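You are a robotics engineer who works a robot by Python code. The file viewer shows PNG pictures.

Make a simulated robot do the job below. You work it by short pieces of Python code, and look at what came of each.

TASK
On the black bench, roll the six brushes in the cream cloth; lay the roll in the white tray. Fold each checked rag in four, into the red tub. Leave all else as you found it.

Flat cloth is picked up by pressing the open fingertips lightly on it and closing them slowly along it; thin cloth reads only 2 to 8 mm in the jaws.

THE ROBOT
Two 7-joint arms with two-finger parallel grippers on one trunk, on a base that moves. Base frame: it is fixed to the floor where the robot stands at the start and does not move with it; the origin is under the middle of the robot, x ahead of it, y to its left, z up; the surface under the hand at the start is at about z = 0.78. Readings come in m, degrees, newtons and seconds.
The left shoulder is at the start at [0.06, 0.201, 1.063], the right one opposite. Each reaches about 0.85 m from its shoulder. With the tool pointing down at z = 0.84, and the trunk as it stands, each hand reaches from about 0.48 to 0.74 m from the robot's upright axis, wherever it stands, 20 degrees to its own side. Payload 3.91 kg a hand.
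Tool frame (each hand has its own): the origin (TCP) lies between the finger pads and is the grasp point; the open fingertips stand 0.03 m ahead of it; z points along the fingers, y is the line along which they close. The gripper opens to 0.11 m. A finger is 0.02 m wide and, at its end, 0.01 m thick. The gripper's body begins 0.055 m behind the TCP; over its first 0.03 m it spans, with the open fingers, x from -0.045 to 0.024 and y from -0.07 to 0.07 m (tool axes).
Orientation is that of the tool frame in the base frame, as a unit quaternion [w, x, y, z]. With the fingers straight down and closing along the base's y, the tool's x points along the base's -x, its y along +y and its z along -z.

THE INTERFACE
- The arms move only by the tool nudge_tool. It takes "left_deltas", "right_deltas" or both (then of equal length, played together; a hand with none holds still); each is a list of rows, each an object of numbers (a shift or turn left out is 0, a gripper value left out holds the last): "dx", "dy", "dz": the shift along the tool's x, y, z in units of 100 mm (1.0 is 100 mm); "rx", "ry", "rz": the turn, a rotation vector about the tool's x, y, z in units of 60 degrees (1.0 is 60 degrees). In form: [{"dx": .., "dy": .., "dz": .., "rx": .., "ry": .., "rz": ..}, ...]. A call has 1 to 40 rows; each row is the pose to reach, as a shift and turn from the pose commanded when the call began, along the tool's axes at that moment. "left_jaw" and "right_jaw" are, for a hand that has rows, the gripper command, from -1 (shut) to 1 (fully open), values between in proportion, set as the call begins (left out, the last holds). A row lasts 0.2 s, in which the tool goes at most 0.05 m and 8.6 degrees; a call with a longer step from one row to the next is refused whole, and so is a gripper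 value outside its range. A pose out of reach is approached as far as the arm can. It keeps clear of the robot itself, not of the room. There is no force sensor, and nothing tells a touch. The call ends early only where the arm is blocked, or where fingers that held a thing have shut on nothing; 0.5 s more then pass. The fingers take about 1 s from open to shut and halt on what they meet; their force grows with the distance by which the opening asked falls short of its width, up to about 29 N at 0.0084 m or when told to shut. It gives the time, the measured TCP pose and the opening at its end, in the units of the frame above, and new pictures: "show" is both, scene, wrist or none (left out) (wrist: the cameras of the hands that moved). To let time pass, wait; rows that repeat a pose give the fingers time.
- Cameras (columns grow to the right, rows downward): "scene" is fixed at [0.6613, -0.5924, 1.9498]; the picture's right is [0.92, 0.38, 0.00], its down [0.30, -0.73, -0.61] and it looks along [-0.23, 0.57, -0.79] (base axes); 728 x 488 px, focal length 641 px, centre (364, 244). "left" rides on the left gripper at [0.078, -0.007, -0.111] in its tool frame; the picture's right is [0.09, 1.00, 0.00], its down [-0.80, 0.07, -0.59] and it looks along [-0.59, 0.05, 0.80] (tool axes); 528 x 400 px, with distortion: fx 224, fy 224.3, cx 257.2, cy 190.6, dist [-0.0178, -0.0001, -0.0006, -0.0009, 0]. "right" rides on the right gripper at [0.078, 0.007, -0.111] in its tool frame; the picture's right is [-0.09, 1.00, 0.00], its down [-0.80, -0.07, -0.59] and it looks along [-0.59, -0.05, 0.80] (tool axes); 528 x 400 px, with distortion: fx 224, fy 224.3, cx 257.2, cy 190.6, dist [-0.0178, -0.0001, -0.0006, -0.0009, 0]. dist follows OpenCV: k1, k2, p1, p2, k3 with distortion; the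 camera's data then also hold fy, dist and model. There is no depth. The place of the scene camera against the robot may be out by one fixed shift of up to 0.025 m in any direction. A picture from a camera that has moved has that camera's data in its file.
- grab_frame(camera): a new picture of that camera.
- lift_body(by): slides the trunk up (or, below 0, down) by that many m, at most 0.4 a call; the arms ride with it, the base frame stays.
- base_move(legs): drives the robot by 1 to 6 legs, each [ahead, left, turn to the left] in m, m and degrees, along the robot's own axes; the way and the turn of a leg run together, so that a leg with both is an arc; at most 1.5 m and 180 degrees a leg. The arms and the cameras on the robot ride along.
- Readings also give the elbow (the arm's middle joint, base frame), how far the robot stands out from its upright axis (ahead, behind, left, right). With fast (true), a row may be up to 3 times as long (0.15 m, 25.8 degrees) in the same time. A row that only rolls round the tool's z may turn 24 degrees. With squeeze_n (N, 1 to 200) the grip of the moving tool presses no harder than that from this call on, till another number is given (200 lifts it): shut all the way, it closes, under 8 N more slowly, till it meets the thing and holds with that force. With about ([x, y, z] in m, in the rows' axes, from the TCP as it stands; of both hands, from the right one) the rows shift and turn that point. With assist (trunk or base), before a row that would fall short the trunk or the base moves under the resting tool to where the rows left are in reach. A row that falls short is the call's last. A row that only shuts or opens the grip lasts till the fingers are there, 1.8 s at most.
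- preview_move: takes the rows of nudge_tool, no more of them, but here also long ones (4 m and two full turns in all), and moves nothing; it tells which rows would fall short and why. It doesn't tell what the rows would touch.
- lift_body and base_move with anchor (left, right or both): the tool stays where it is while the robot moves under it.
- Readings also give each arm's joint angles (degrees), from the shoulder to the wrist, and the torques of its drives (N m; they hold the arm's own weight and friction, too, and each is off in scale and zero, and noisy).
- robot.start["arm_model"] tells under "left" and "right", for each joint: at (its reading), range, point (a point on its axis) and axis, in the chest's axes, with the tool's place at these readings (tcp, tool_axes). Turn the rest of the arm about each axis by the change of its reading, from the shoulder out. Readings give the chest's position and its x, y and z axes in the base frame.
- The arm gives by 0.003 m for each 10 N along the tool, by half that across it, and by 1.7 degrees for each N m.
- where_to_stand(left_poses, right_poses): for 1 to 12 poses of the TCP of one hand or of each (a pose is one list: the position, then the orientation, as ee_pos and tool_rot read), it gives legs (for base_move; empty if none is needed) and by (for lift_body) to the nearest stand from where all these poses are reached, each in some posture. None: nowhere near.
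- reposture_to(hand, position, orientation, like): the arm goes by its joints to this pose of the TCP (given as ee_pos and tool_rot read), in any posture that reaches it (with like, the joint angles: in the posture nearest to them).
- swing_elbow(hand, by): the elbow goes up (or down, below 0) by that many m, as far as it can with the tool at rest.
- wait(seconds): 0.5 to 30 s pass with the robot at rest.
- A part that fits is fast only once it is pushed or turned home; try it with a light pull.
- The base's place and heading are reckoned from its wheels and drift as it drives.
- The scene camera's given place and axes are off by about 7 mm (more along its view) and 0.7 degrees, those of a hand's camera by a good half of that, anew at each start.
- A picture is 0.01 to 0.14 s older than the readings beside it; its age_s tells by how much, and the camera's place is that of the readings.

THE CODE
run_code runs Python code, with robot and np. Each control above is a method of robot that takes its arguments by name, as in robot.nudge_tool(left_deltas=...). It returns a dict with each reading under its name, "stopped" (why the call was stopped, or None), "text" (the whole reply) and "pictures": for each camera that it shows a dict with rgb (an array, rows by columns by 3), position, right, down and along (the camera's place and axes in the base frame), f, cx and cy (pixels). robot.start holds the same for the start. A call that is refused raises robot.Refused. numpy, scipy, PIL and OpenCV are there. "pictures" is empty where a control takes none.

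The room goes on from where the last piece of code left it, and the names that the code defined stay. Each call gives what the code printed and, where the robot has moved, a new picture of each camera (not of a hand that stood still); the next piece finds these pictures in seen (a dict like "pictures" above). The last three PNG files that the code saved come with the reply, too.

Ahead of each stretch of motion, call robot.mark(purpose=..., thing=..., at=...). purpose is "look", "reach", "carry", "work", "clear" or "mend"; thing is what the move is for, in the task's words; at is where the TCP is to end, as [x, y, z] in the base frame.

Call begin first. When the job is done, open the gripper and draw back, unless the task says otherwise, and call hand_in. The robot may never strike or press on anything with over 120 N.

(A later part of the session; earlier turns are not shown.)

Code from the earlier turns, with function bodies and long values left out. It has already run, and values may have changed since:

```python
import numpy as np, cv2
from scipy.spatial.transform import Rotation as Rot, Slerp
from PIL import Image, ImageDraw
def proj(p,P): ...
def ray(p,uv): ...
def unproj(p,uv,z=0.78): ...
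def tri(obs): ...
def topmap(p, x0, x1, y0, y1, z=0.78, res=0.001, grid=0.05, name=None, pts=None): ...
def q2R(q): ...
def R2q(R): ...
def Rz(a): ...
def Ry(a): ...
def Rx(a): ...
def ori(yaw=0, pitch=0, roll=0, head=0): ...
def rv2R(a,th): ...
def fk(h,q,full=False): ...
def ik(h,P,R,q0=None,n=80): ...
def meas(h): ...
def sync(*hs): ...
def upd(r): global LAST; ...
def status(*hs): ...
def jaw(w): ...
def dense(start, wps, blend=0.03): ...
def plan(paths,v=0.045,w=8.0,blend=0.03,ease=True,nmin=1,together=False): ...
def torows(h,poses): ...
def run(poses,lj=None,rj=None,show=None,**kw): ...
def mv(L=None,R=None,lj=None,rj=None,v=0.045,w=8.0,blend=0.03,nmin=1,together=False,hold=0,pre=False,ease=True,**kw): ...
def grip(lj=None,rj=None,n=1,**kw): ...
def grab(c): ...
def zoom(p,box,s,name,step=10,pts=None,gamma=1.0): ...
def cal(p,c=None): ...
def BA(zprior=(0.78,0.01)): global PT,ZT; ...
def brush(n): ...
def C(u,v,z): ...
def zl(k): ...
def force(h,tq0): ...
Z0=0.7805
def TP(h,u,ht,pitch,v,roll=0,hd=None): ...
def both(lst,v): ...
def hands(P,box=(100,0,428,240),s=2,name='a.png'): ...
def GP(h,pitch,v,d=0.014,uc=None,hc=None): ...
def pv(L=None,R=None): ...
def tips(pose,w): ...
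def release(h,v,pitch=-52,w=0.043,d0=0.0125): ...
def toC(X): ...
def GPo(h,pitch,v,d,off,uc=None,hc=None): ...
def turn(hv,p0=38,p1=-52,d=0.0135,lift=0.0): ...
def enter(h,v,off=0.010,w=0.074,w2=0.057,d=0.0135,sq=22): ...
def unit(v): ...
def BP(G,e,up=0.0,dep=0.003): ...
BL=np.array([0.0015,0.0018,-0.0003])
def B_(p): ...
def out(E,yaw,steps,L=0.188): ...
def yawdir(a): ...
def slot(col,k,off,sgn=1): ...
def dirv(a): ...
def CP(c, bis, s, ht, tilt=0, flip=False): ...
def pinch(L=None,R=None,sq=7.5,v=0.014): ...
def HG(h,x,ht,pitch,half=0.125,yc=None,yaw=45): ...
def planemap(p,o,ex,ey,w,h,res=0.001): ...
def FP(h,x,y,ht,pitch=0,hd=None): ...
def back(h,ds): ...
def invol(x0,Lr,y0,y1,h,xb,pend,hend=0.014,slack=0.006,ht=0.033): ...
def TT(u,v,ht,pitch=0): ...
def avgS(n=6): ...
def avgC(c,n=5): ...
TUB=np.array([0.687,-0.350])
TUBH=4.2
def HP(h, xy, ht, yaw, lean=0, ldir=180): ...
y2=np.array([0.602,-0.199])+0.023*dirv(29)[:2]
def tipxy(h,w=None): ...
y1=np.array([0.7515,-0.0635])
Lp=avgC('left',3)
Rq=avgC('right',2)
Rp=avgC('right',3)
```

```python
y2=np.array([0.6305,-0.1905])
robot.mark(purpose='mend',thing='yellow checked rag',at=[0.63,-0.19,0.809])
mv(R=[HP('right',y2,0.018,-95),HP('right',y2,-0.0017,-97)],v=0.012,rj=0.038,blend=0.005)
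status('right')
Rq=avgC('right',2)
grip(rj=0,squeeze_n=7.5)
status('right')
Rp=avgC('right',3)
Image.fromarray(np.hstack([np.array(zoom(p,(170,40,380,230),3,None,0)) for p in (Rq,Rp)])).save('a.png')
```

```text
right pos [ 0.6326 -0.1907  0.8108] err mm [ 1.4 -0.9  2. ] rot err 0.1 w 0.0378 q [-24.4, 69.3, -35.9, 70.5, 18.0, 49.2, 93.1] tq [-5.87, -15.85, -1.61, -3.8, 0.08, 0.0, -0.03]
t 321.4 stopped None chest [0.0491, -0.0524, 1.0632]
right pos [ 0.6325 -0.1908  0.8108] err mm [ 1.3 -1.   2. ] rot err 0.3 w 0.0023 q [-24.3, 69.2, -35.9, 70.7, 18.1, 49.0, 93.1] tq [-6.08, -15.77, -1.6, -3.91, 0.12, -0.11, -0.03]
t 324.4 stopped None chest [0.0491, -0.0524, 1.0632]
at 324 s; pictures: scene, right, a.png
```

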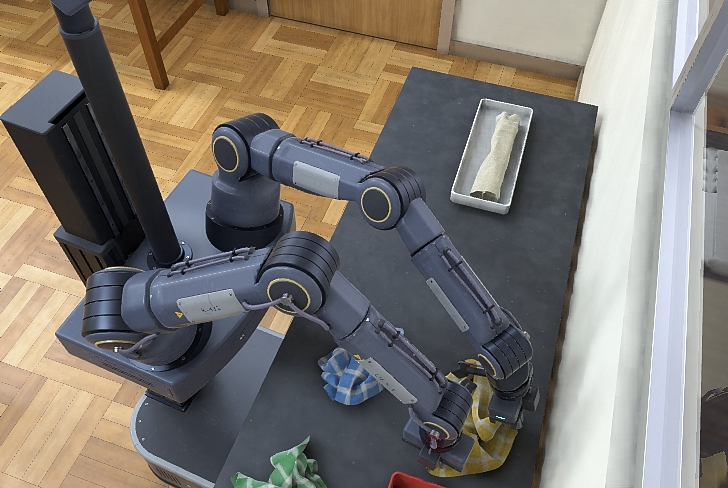

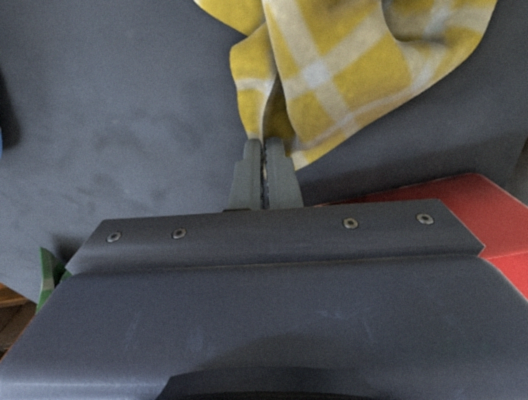

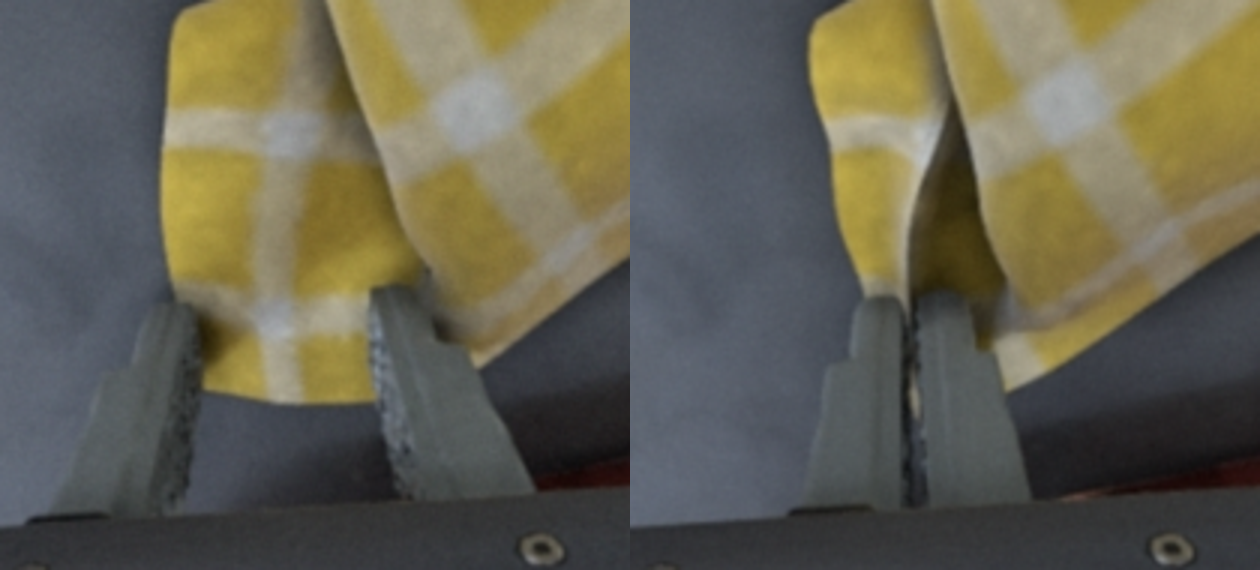

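```python
E=110.
def pair(M,ht,half,lean,E=None,yl=-8,yr=4):
    E=globals()['E'] if E is None else E
    e=dirv(E)[:2];M=np.asarray(M,float)
    return HP('left',M+e*half,ht,E-90+yl,lean,E+90),HP('right',M-e*half,ht,E-90+yr,lean,E+90)
Lf,Rf=pair((0.665,0.115),0.335,0.088,40)
Lw=[HP('left',(0.75,-0.06),0.04,-3,17,177),HP('left',(0.74,-0.02),0.13,-5,24,180),HP('left',(0.70,0.08),0.26,2,34,188),Lf]
Rw=[HP('right',(0.633,-0.19),0.04,-92),HP('right',(0.66,-0.175),0.13,-55,8,160),HP('right',(0.69,-0.095),0.26,-8,27,180),Rf]
r=mv(L=Lw,R=Rw,v=0.035,w=8,together=True,pre=True)
if 'every row' in r['text']:
    robot.mark(purpose='work',thing='yellow checked rag',at=list(np.round(Rf[0],3)))
    mv(L=Lw,R=Rw,v=0.035,w=8,together=True)
    status()
    S=avgS(3);Lp=avgC('left',2);Rp=avgC('right',2)
    zoom(S,(400,170,620,420),4,'a.png',20)
```

```text
18 rows: every row is in reach
left pos [0.6186 0.1913 1.1381] err mm [ 0.3 -1.6 -0.1] rot err 0.3 w 0.0027 q [-18.0, 17.0, -7.9, 92.8, -50.4, 45.5, 45.0] tq [-2.94, -8.27, 2.58, -9.14, -0.45, -0.31, 0.01]
right pos [0.6784 0.0246 1.1387] err mm [ 0.7 -1.8  0.2] rot err 0.2 w 0.0027 q [-43.2, 46.7, -17.6, 62.8, -14.6, 42.7, 11.4] tq [-4.97, -15.69, -0.1, -7.06, -0.15, -0.71, -0.06]
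t 329.2 stopped None chest [0.0485, -0.0515, 1.0635]
at 330 s; pictures: scene, right, left, a.png
```

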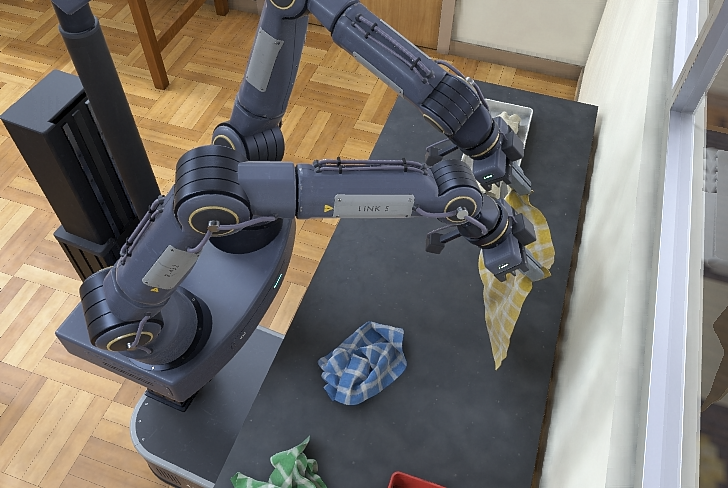

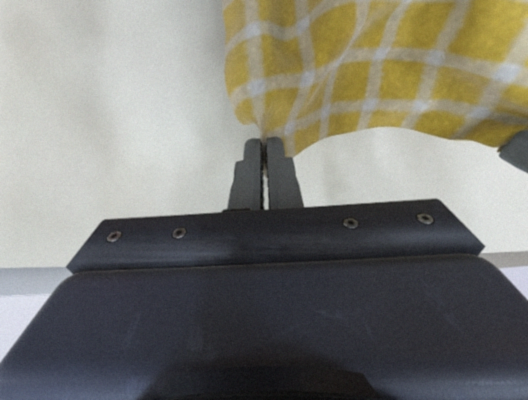

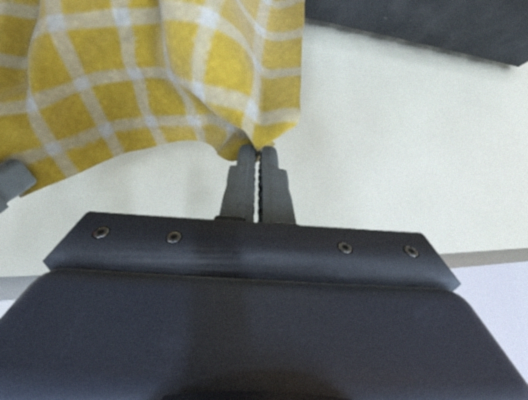

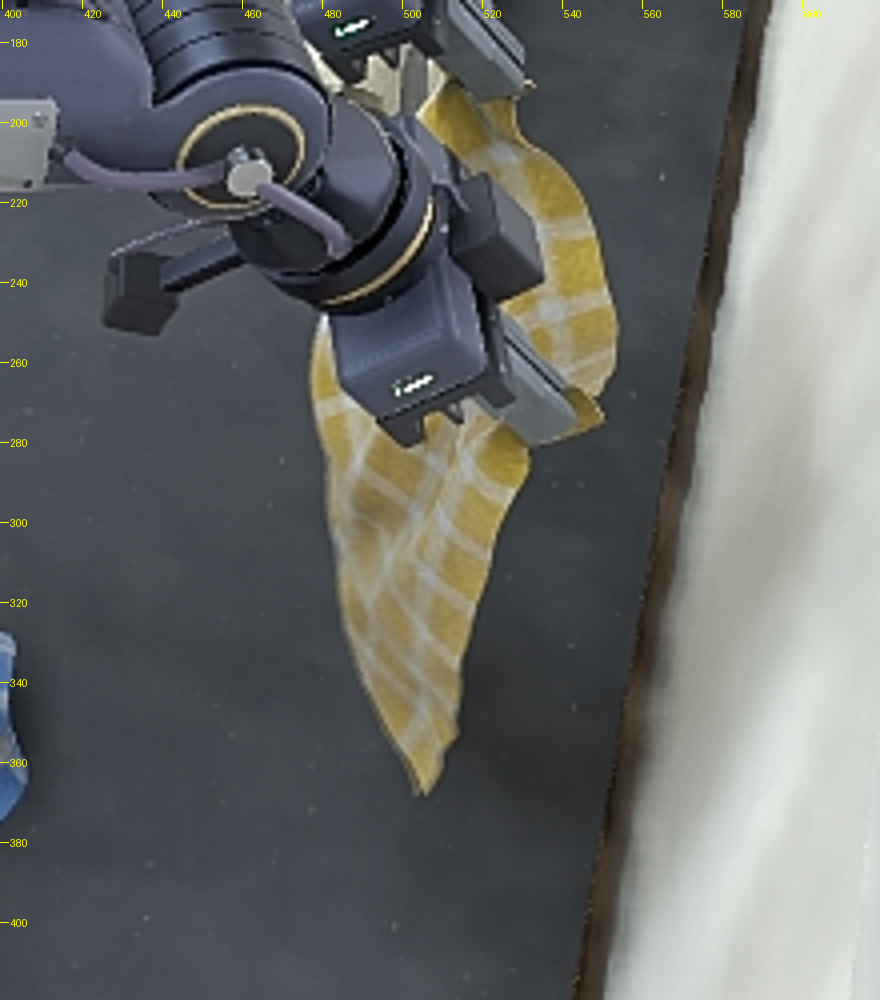

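```python
zoom(Lp,(0,0,320,220),4,'a.png',20)
zoom(Rp,(208,0,528,220),4,'b.png',20)
```

```text
at 330 s; pictures: a.png, b.png
```

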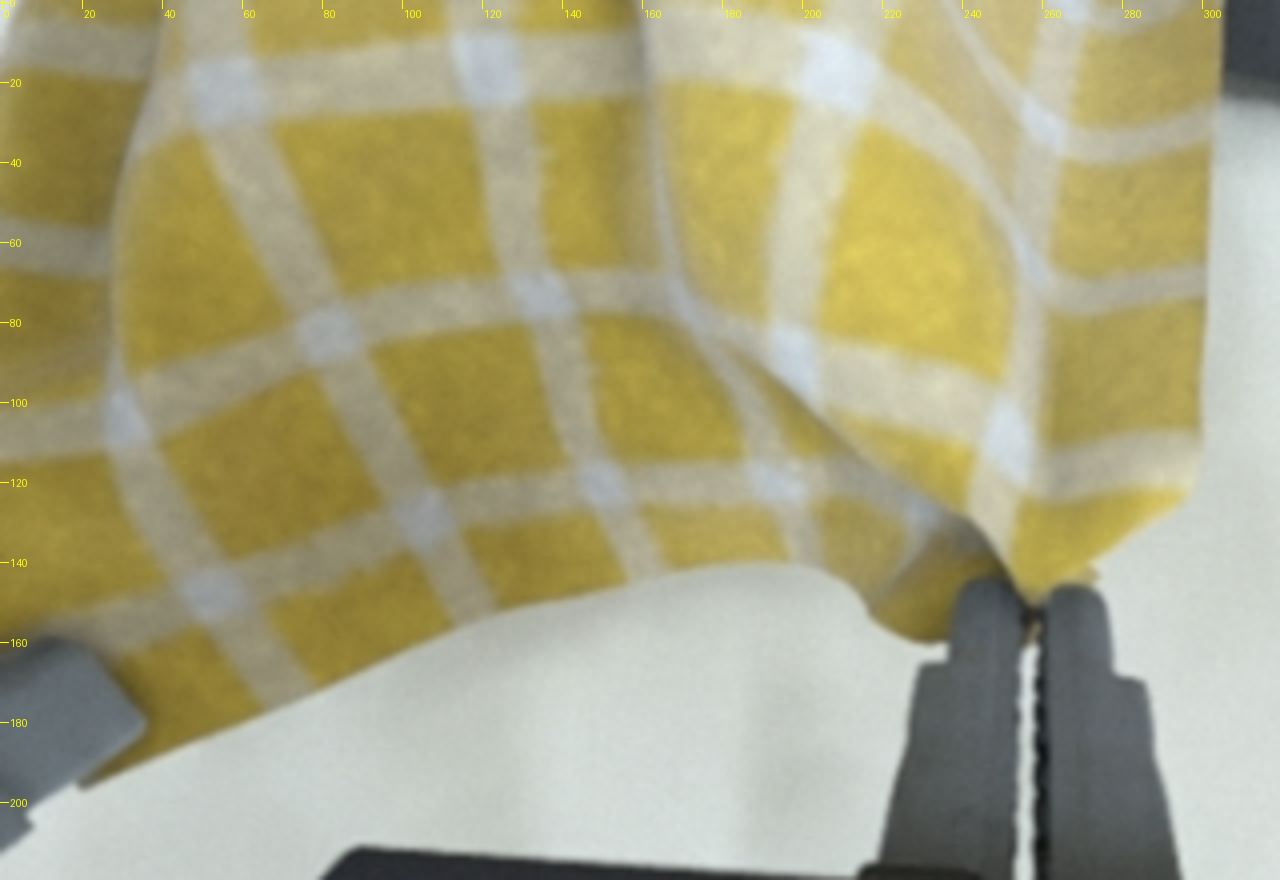

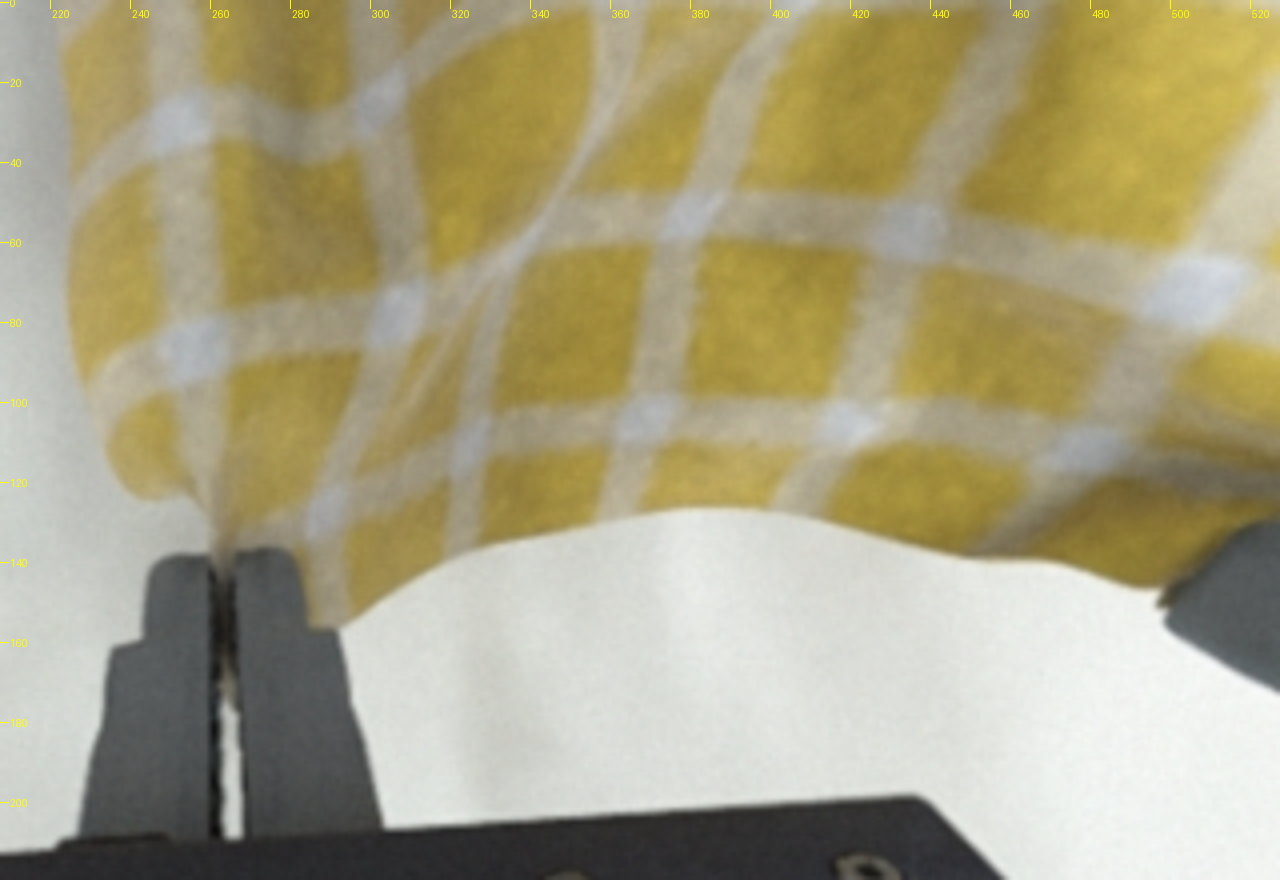

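```python
l1=[(53,149),(106,129),(151,121),(194,120),(230,129)];r1=[(289,127),(325,111),(369,104),(420,105),(480,112)]
l2=[(30,105),(81,84),(135,74),(170,74),(198,89)];r2=[(306,78),(335,62),(381,54),(436,58),(505,73)]
X1=np.array([tri([(Lp,a),(Rp,b)])[0] for a,b in zip(l1,r1)]);X2=np.array([tri([(Lp,a),(Rp,b)])[0] for a,b in zip(l2,r2)])
print(np.round(X1,3));print(np.round(np.linalg.norm(np.diff(X1,axis=0),axis=1),4),np.round(np.linalg.norm(np.diff(X2,axis=0),axis=1),4),np.round(np.linalg.norm(X1-X2,axis=1),4))
for z in (0.80,0.82,0.84,0.86): print(z,np.round(unproj(S,(505,368),z),3))
zoom(S,(470,260,560,380),8,'a.png',10)
```

```text
[[0.696 0.051 1.096]
 [0.698 0.085 1.075]
 [0.687 0.121 1.069]
 [0.67  0.156 1.073]
 [0.646 0.182 1.089]]
[0.04   0.0381 0.0393 0.0385] [0.0344 0.0386 0.0351 0.0391] [0.0354 0.0364 0.0361 0.0367 0.0369]
0.8 [0.704 0.029 0.8  ]
0.82 [0.703 0.018 0.82 ]
0.84 [0.703 0.007 0.84 ]
0.86 [ 0.702 -0.004  0.86 ]
at 330 s; pictures: a.png
```

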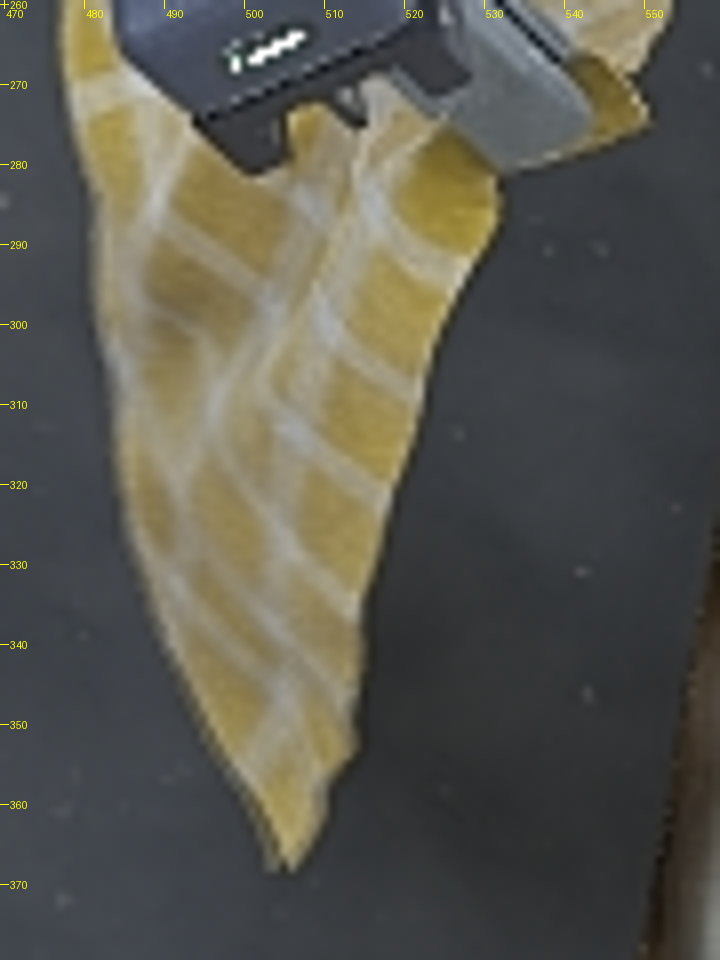

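```python
M=np.array([0.665,0.13]);b=dirv(E+90)[:2]
T=M-0.05*b
seq=[(0.0,0.30,0.104,40),(0.018,0.258,0.104,40),(0.07,0.215,0.104,40),(0.135,0.17,0.104,40),(0.195,0.138,0.104,40),(0.245,0.122,0.104,40)]
PP=[pair(T+s*b,h,hf,ln) for s,h,hf,ln in seq]
Lw=[p[0] for p in PP];Rw=[p[1] for p in PP]
r=mv(L=Lw,R=Rw,v=0.026,together=True,pre=True,blend=0.015)
if 'every row' in r['text']:
    robot.mark(purpose='work',thing='yellow checked rag',at=list(np.round(Rw[-1][0],3)))
    mv(L=Lw,R=Rw,v=0.026,together=True,blend=0.015)
    status()
    S=avgS(3);Lp=avgC('left',2);Rp=avgC('right',2)
    topmap(S,0.46,0.80,-0.10,0.36,z=0.782,res=0.0005,name='a.png',grid=0.02)
```

```text
16 rows: every row is in reach
left pos [0.43   0.1546 0.9252] err mm [ 0.4 -1.6  0. ] rot err 0.4 w 0.0027 q [-26.5, 24.1, -15.9, 144.2, -122.7, 37.5, 138.0] tq [-2.56, -6.08, 1.16, -3.31, -0.2, 0.6, -0.01]
right pos [ 0.5004 -0.0422  0.9254] err mm [ 0.5 -1.9 -0.1] rot err 0.3 w 0.0027 q [-64.4, 49.0, -39.9, 121.4, -12.8, -10.4, 24.8] tq [-2.79, -10.71, -1.79, -3.96, 0.01, -0.55, -0.03]
t 335.0 stopped None chest [0.048, -0.0515, 1.0629]
at 335 s; pictures: scene, right, left, a.png
```

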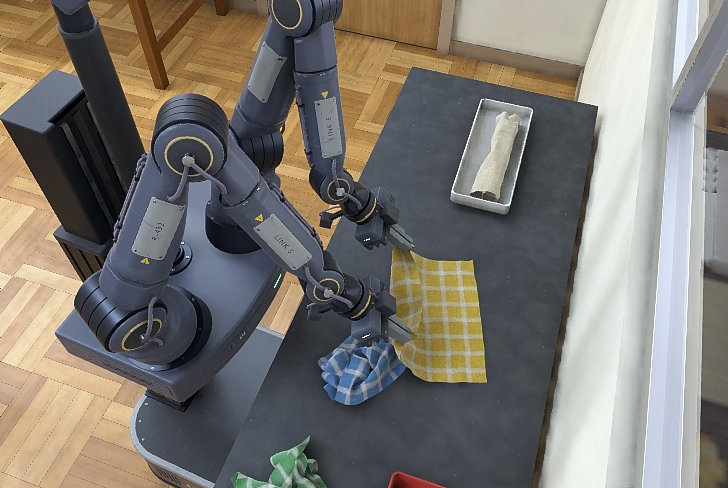

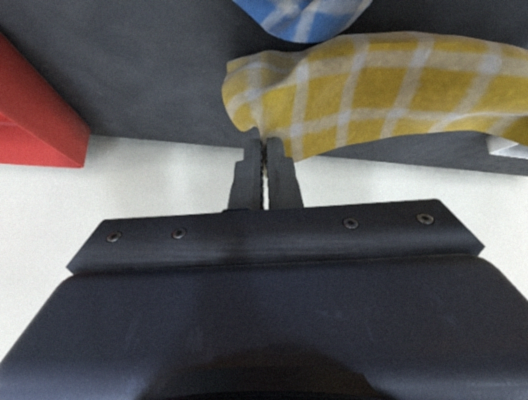

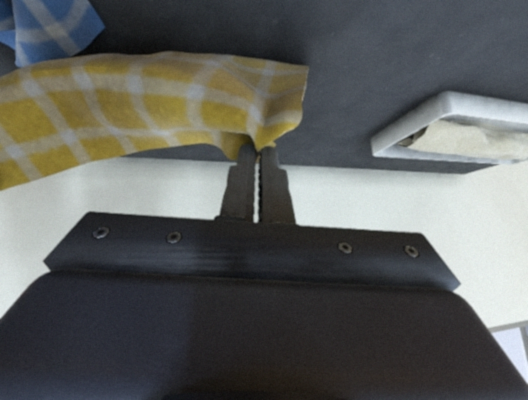

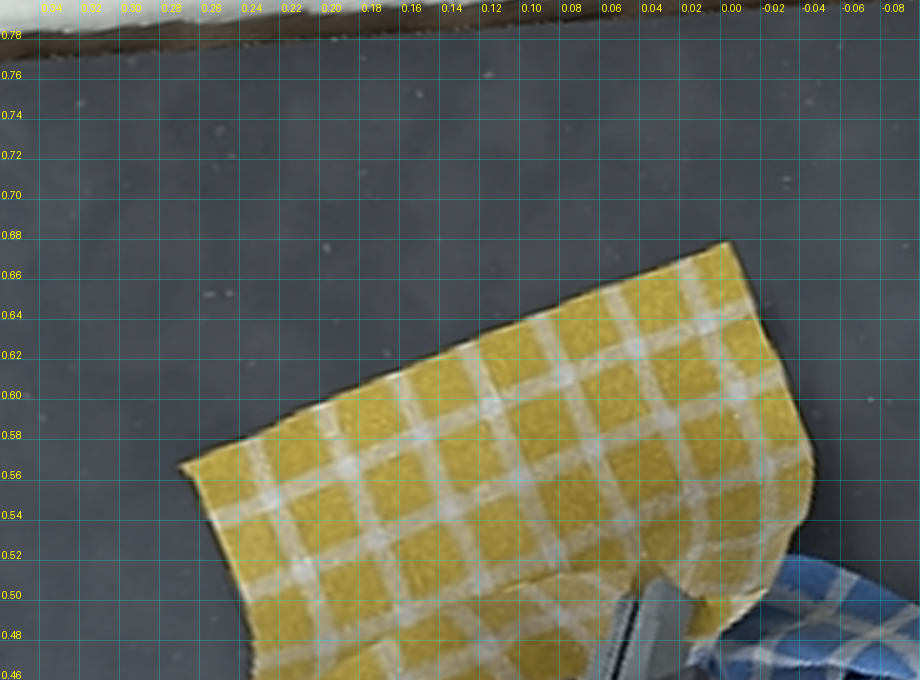

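```python
E=112.2;M=np.array([0.623,0.133]);b=dirv(E+90)[:2];e=dirv(E)[:2]
Mc=M+0.002*e
seq=[(0.135,0.127,0.105,34),(0.09,0.104,0.106,25),(0.045,0.062,0.107,14),(0.018,0.027,0.107,7),(0.011,0.009,0.107,4)]
PP=[pair(Mc+s*b,h,hf,ln) for s,h,hf,ln in seq]
Lw=[p[0] for p in PP];Rw=[p[1] for p in PP]
r=mv(L=Lw,R=Rw,v=0.018,together=True,pre=True,blend=0.015)
if 'every row' in r['text']:
    robot.mark(purpose='work',thing='yellow checked rag',at=list(np.round(Rw[-1][0],3)))
    mv(L=Lw,R=Rw,v=0.018,together=True,blend=0.015)
    status()
    S=avgS(3);Lp=avgC('left',2);Rp=avgC('right',2)
    topmap(S,0.40,0.74,-0.10,0.34,z=0.784,res=0.0005,name='a.png',grid=0.02)
    hands({'left':Lp,'right':Rp},(100,0,428,240),2,'c.png')
```

```text
13 rows: every row is in reach
left pos [0.5716 0.2298 0.8193] err mm [ 0.4 -1.   0.2] rot err 0.2 w 0.0027 q [12.9, 47.8, 2.7, 91.3, -37.6, 38.7, 32.0] tq [-3.78, -13.29, 3.24, -5.32, 0.06, -0.01, 0.0]
right pos [0.652  0.0301 0.8196] err mm [ 0.7 -1.4  0.2] rot err 0.1 w 0.0027 q [-28.7, 81.4, -8.6, 44.9, -11.2, 59.2, 5.9] tq [-6.69, -21.13, 0.21, -5.53, -0.07, -0.17, -0.03]
t 338.3 stopped None chest [0.0492, -0.0511, 1.0632]
at 338 s; pictures: scene, right, left, a.png, c.png
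```

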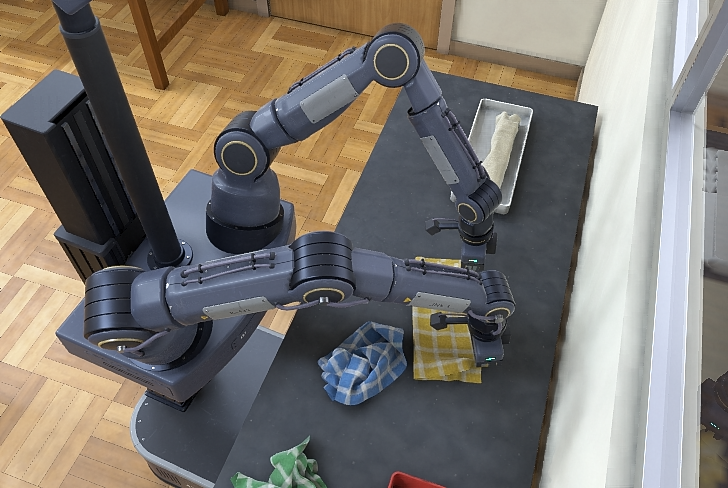

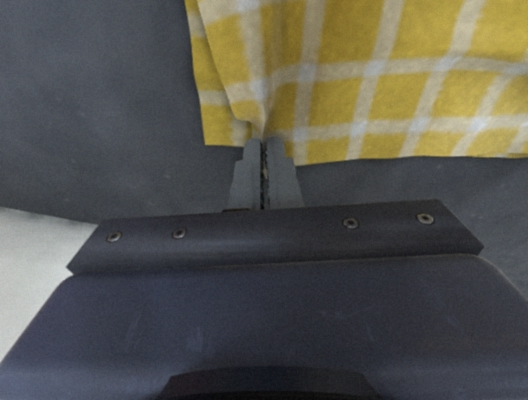

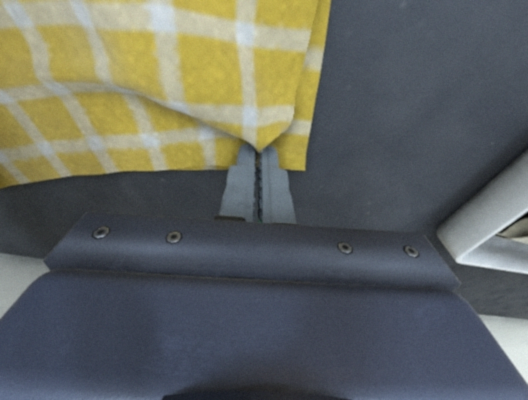

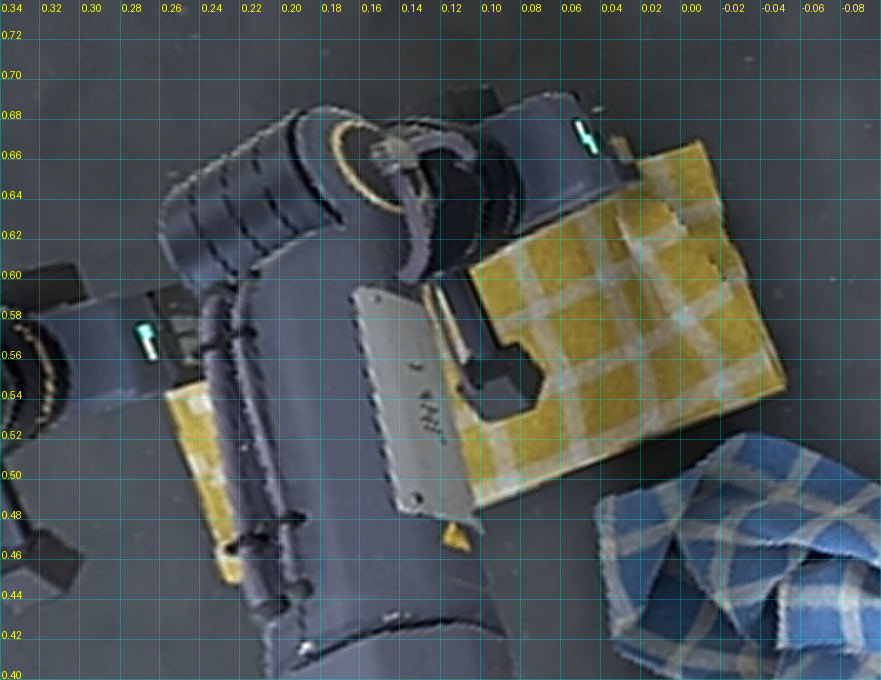

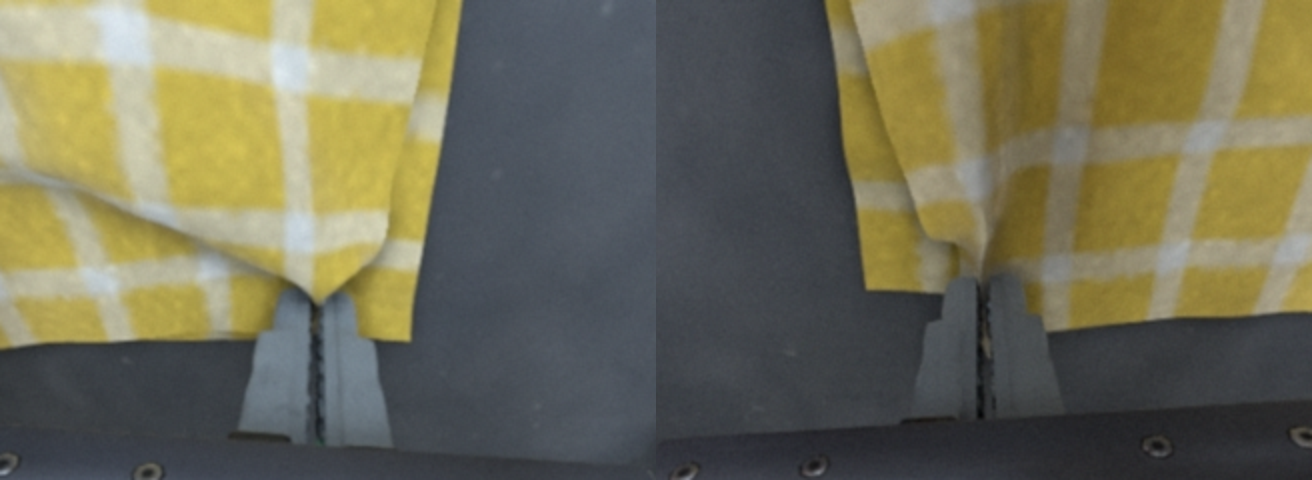

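```python
robot.mark(purpose='clear',thing='yellow checked rag',at=[0.65,0.02,0.88])
def rel(sL,sR,hf,h):
    l=pair(Mc+sL*b,h,hf,4)[0];r_=pair(Mc+sR*b,h,hf,4)[1];return l,r_
rows=[rel(0.011,0.014,0.107,0.007),rel(0.011,0.016,0.107,0.007),rel(0.011,0.016,0.110,0.007),rel(0.011,0.016,0.116,0.008),rel(0.011,0.016,0.122,0.011),rel(0.011,0.016,0.124,0.025),rel(0.02,0.025,0.124,0.05),rel(0.035,0.04,0.118,0.07)]
run({'left':[r_[0] for r_ in rows],'right':[r_[1] for r_ in rows]},lj=0.045,rj=0.045,squeeze_n=200)
status()
S=avgS(3);Lp=avgC('left',2);Rp=avgC('right',2)
topmap(S,0.40,0.74,-0.10,0.34,z=0.784,res=0.0005,name='a.png',grid=0.02)
topmap(Lp,0.40,0.74,-0.10,0.34,z=0.784,res=0.0005,name='b.png',grid=0.02)
topmap(Rp,0.40,0.74,-0.10,0.34,z=0.784,res=0.0005,name='c.png',grid=0.02)
```

```text
left pos [0.5458 0.231  0.8801] err mm [ 1.  -0.9 -0. ] rot err 0.2 w 0.0449 q [12.1, 37.4, 4.2, 97.4, -35.0, 43.2, 30.4] tq [-3.31, -12.52, 3.63, -5.83, 0.05, 0.02, 0.01]
right pos [0.6287 0.0089 0.8805] err mm [ 0.1 -1.5  0.1] rot err 0.2 w 0.0445 q [-30.8, 69.6, -8.9, 57.7, -11.6, 58.5, 6.3] tq [-6.28, -19.31, 0.36, -5.79, 0.02, 0.01, 0.01]
t 340.4 stopped None chest [0.049, -0.0512, 1.0631]
at 340 s; pictures: scene, right, left, a.png, b.png, c.png
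```

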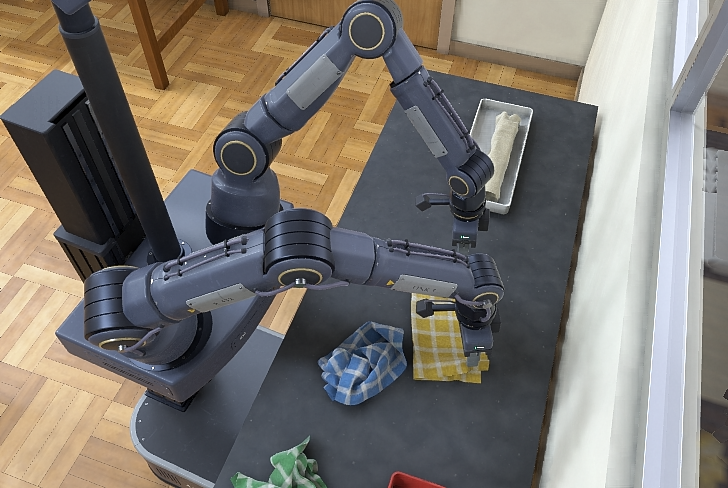

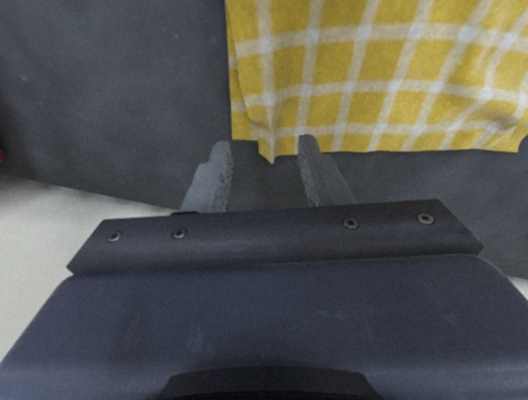

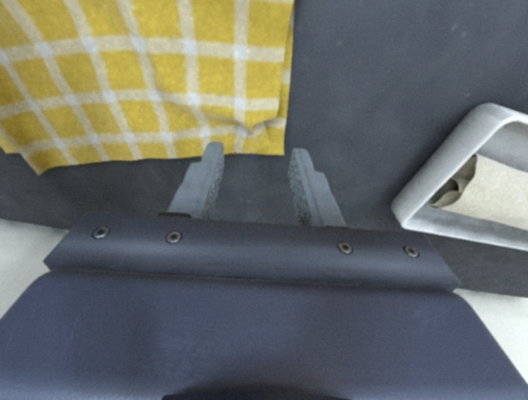

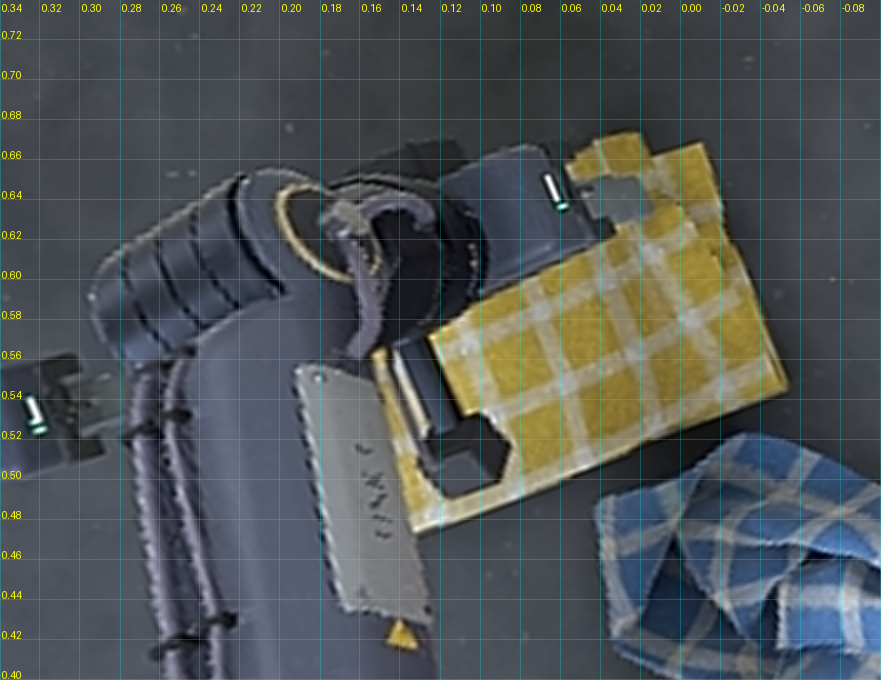

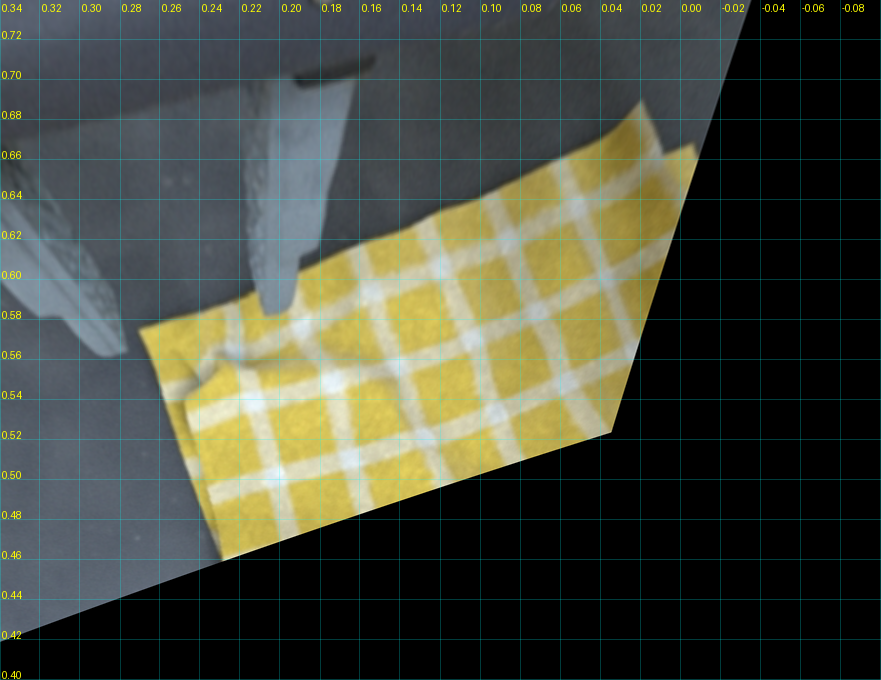

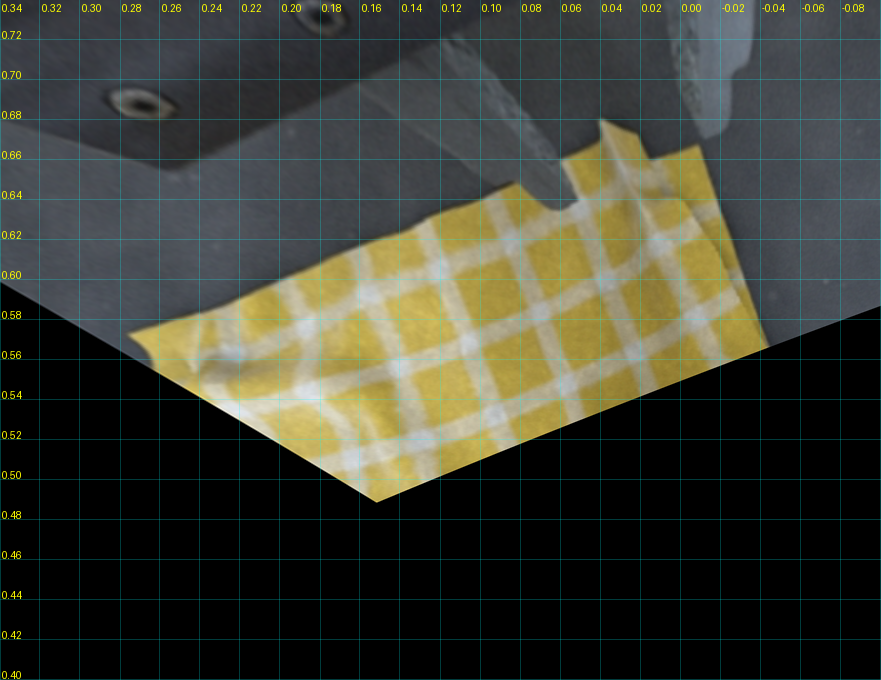

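```python
def MP(c,D,ht,half=0.05,ll=10,lr=27,pit=0,lflip=False):
    # both hands on one line of direction D (right -> left); pit leans both towards D+90
    d=dirv(D);out=[]
    P_=Rot.from_rotvec(np.radians(pit)*np.cross([0,0,1],dirv(D+90))).as_matrix()
    for h,s,ln in(('left',1,ll),('right',-1,lr)):
        yaw=D-180 if (h=='left' and lflip) else D
        o=P_@Rot.from_rotvec(np.radians(ln)*np.cross([0,0,1],s*d)).as_matrix()@ori(yaw)
        tip=np.r_[np.asarray(c)[:2]+s*half*d[:2],Z0+ht+0.009*np.sin(np.radians(abs(ln)))]
        out.append((tip-o[:,2]*0.03+(BL if h=='left' else np.array([0.0007,0.0007,0]))*[0,1,1],o))
    return out
cY=np.array([0.5595,0.1095]);DY=19.
for ll,lr in((8,22),(10,27),(12,32)):
    a=MP(cY,DY,0.04,0.055,ll,lr);c_=MP(cY,DY,0.0,0.05,ll,lr)
    print(ll,lr,end=' ')
    pv(L=[HP('left',(0.60,0.20),0.07,16,5,19),a[0],c_[0]],R=[HP('right',(0.54,0.03),0.07,22,18,199),a[1],c_[1]])
```

```text
8 22 every row is in reach
10 27 every row is in reach
12 32 every row is in reach
at 340 s; pictures: scene
```

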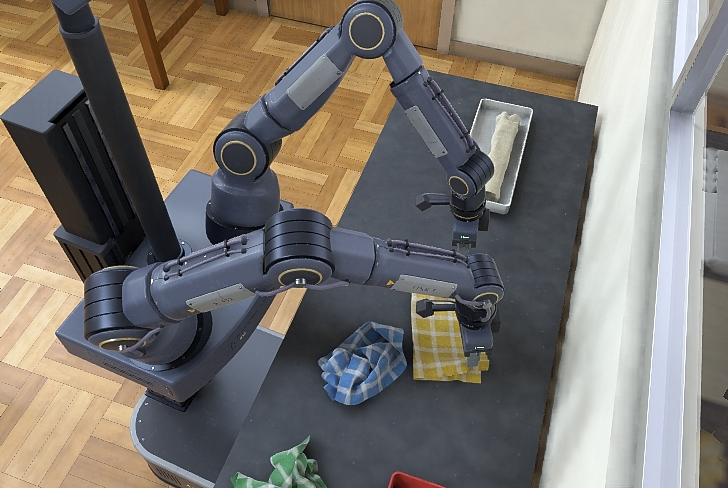

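```python
a=MP(cY,DY,0.04,0.055,10,24);c_=MP(cY,DY,0.0,0.05,10,24)
L0=[HP('left',(0.60,0.20),0.07,16,5,19),a[0],c_[0]];R0=[HP('right',(0.54,0.03),0.07,22,18,199),a[1],c_[1]]
bad=MP(cY,DY,0.0,0.04,0,0);pv(L=L0+[bad[0]],R=R0+[bad[1]])
def TU(u,v=0): return TUB+(Rz(TUBH)@np.array([u,v,0]))[:2]
DT=90+TUBH
def tubseq(c,D,h0=0.0):
    return [MP(c,D,0.10,0.05,10,24),MP(c+[0.01,-0.01],D+8,0.19,0.05,11,23,5),MP((0.62,-0.08),0.5*(D+DT)+8,0.25,0.05,15,19,22),MP(TU(0.04,0.06),DT,0.25,0.05,17,17,40),
            MP(TU(0.068),DT,0.20,0.05,17,17,42),MP(TU(0.068),DT,0.14+h0,0.05,17,17,42),MP(TU(0.03),DT,0.095+h0,0.05,17,17,32),MP(TU(-0.02),DT,0.05+h0,0.05,17,17,16),MP(TU(-0.05),DT,0.025+h0,0.05,17,17,6)]
sq=tubseq(cY,DY)
pv(L=L0+[p[0] for p in sq],R=R0+[p[1] for p in sq])
```

```text
left hand would fall short: row 4 (row 4: the arm would meet the other arm; short by 0.005 m and 3.0 degrees; another posture of the arm reaches the last pose; with assist the robot looks for a place from which the rows are in reach)
right hand would fall short: row 4 (row 4: the arm would meet the other arm; short by 0.011 m and 11.0 degrees; another posture of the arm reaches the last pose; with assist the robot looks for a place from which the rows are in reach)
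every row is in reach
at 340 s; pictures: scene
```

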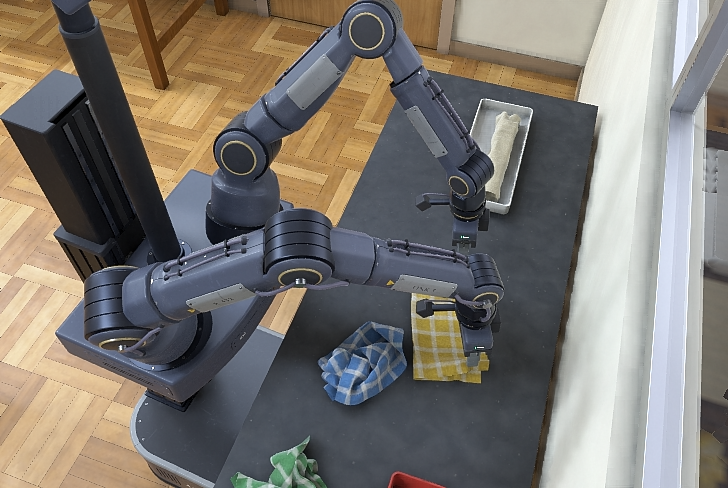

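```python
robot.mark(purpose='reach',thing='yellow checked rag',at=list(np.round(c_[1][0],3)))
a=MP(cY,DY,0.03,0.053,10,24);a2=MP(cY,DY,0.015,0.05,10,24)
mv(L=[HP('left',(0.60,0.20),0.065,16,5,19),a[0],a2[0]],R=[HP('right',(0.54,0.03),0.065,22,18,199),a[1],a2[1]],together=True,lj=0.042,rj=0.042,v=0.03,blend=0.015)
status()
Lp=avgC('left',2);Rp=avgC('right',2)
pts=tipxy('left')+tipxy('right')
topmap(Lp,0.44,0.68,0.0,0.22,z=0.783,res=0.0004,name='a.png',grid=0.02,pts=pts)
topmap(Rp,0.44,0.68,0.0,0.22,z=0.783,res=0.0004,name='b.png',grid=0.02,pts=pts)
```

```text
left pos [0.612  0.1273 0.8257] err mm [ 0.3 -2.  -0.6] rot err 0.2 w 0.0421 q [4.9, 61.1, 7.9, 68.9, -26.8, 62.9, 35.8] tq [-4.73, -15.9, 3.46, -5.68, 0.09, 0.08, 0.06]
right pos [0.5006 0.0881 0.8265] err mm [-0.1 -1.8 -0.1] rot err 0.2 w 0.0417 q [-59.4, 69.5, -23.7, 93.0, -11.4, 13.6, 39.2] tq [-4.02, -17.03, -1.72, -3.8, -0.11, -0.42, -0.08]
t 342.4 stopped None chest [0.0489, -0.0511, 1.0635]
at 342 s; pictures: scene, right, left, a.png, b.png
```

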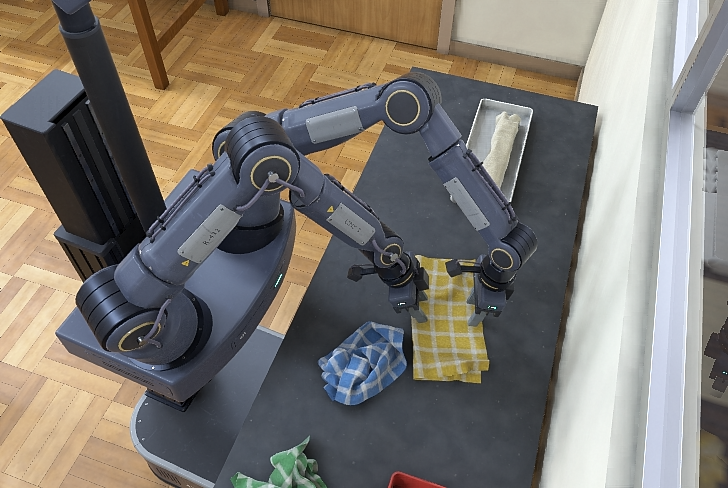

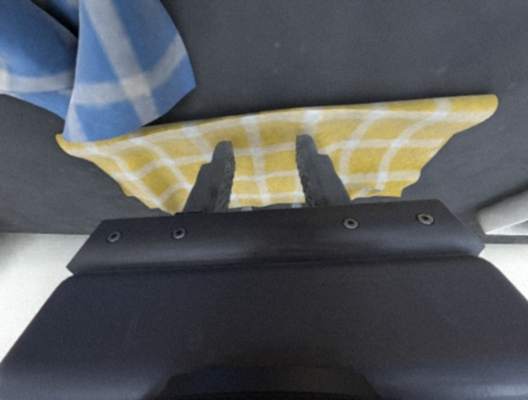

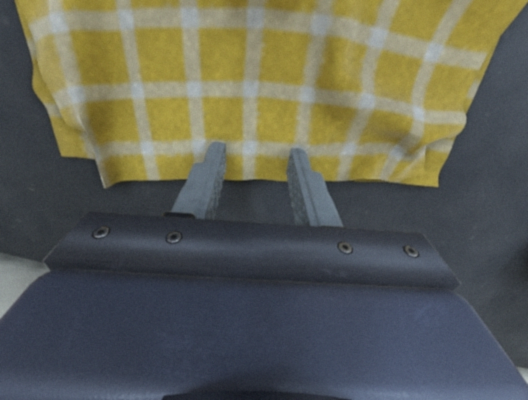

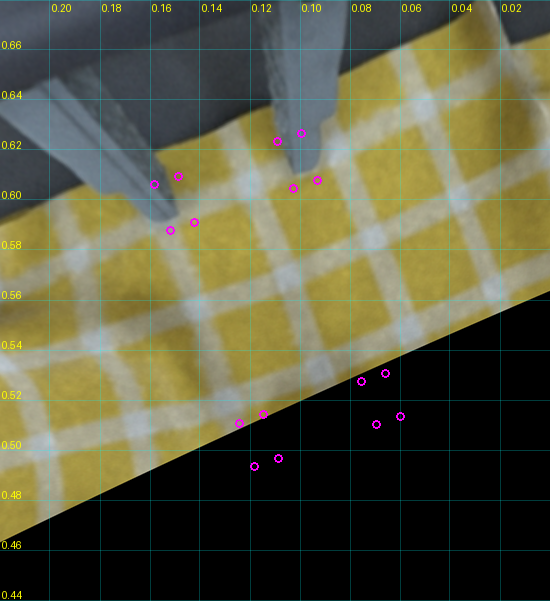

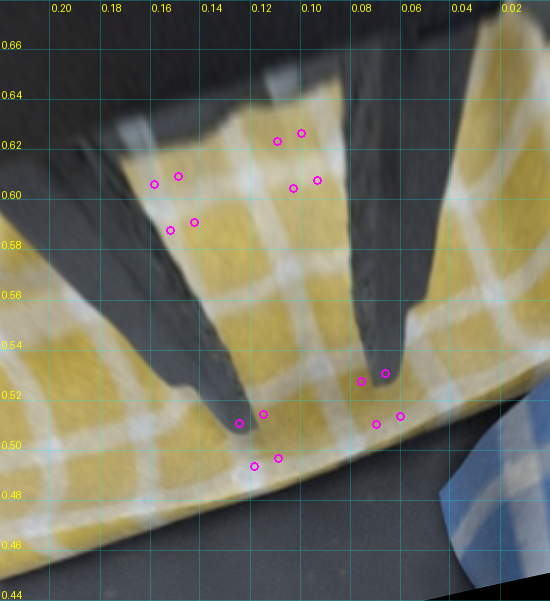

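```python
cY=cY-0.0025*dirv(109)[:2]+0.0015*dirv(19)[:2];HF=0.051
c_=MP(cY,DY,-0.0008,HF,10,24)
mv(L=[c_[0]],R=[c_[1]],v=0.01)
status()
```

```text
left pos [0.6151 0.1268 0.8133] err mm [ 0.2 -0.9  2.8] rot err 0.1 w 0.0417 q [5.2, 63.1, 7.7, 67.4, -26.9, 62.3, 35.4] tq [-4.18, -13.47, 2.61, -5.4, -0.04, -0.25, -0.04]
right pos [0.5021 0.087  0.8123] err mm [ 0.1 -0.7  1.5] rot err 0.1 w 0.0417 q [-58.8, 71.6, -23.8, 92.5, -11.3, 11.9, 39.3] tq [-3.64, -15.33, -1.63, -3.09, 0.02, -0.2, -0.01]
t 343.2 stopped None chest [0.0481, -0.0513, 1.0638]
at 343 s; pictures: scene, right, left
```

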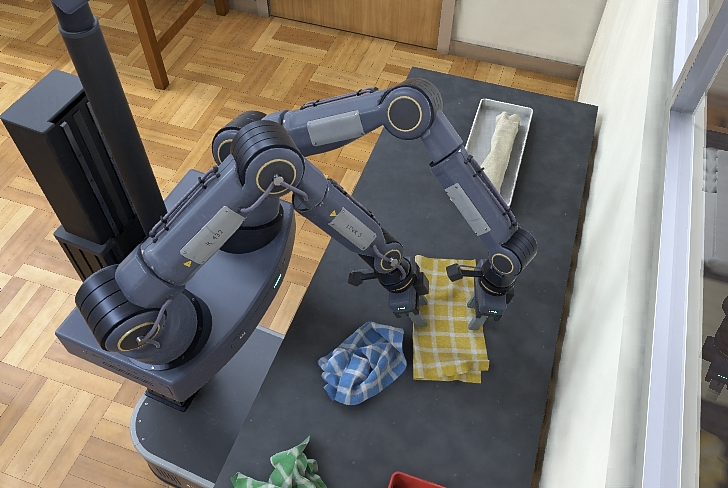

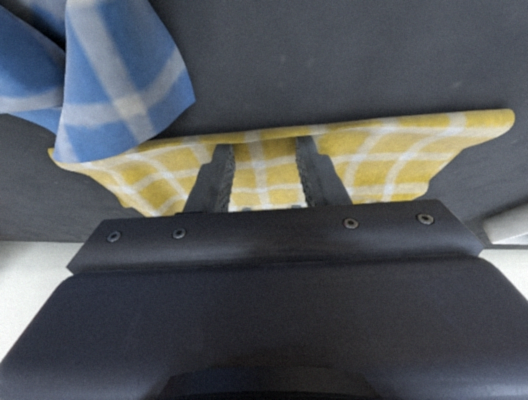

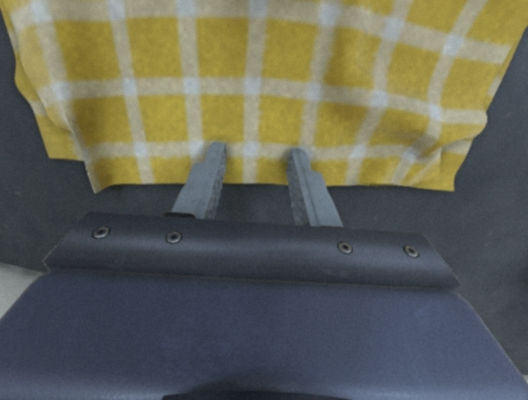

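```python
grip(lj=0,rj=0,squeeze_n=7.5)
status()
S=avgS(2);Lp=avgC('left',2);Rp=avgC('right',2)
hands({'left':Lp,'right':Rp},(60,40,468,230),2,'c.png')
```

```text
left pos [0.6159 0.1263 0.8134] err mm [ 1.  -1.4  2.9] rot err 0.1 w 0.0043 q [5.2, 63.1, 7.7, 67.2, -26.7, 62.2, 35.4] tq [-3.61, -13.23, 1.92, -3.58, -0.07, -0.02, 0.0]
right pos [0.5027 0.0869 0.8123] err mm [ 0.7 -0.8  1.5] rot err 0.3 w 0.0113 q [-58.6, 71.5, -23.7, 92.6, -11.3, 11.6, 39.1] tq [-3.0, -14.94, -1.63, -2.5, -0.06, 0.05, -0.03]
t 346.4 stopped None chest [0.0483, -0.0513, 1.0635]
at 346 s; pictures: scene, right, left, c.png
```

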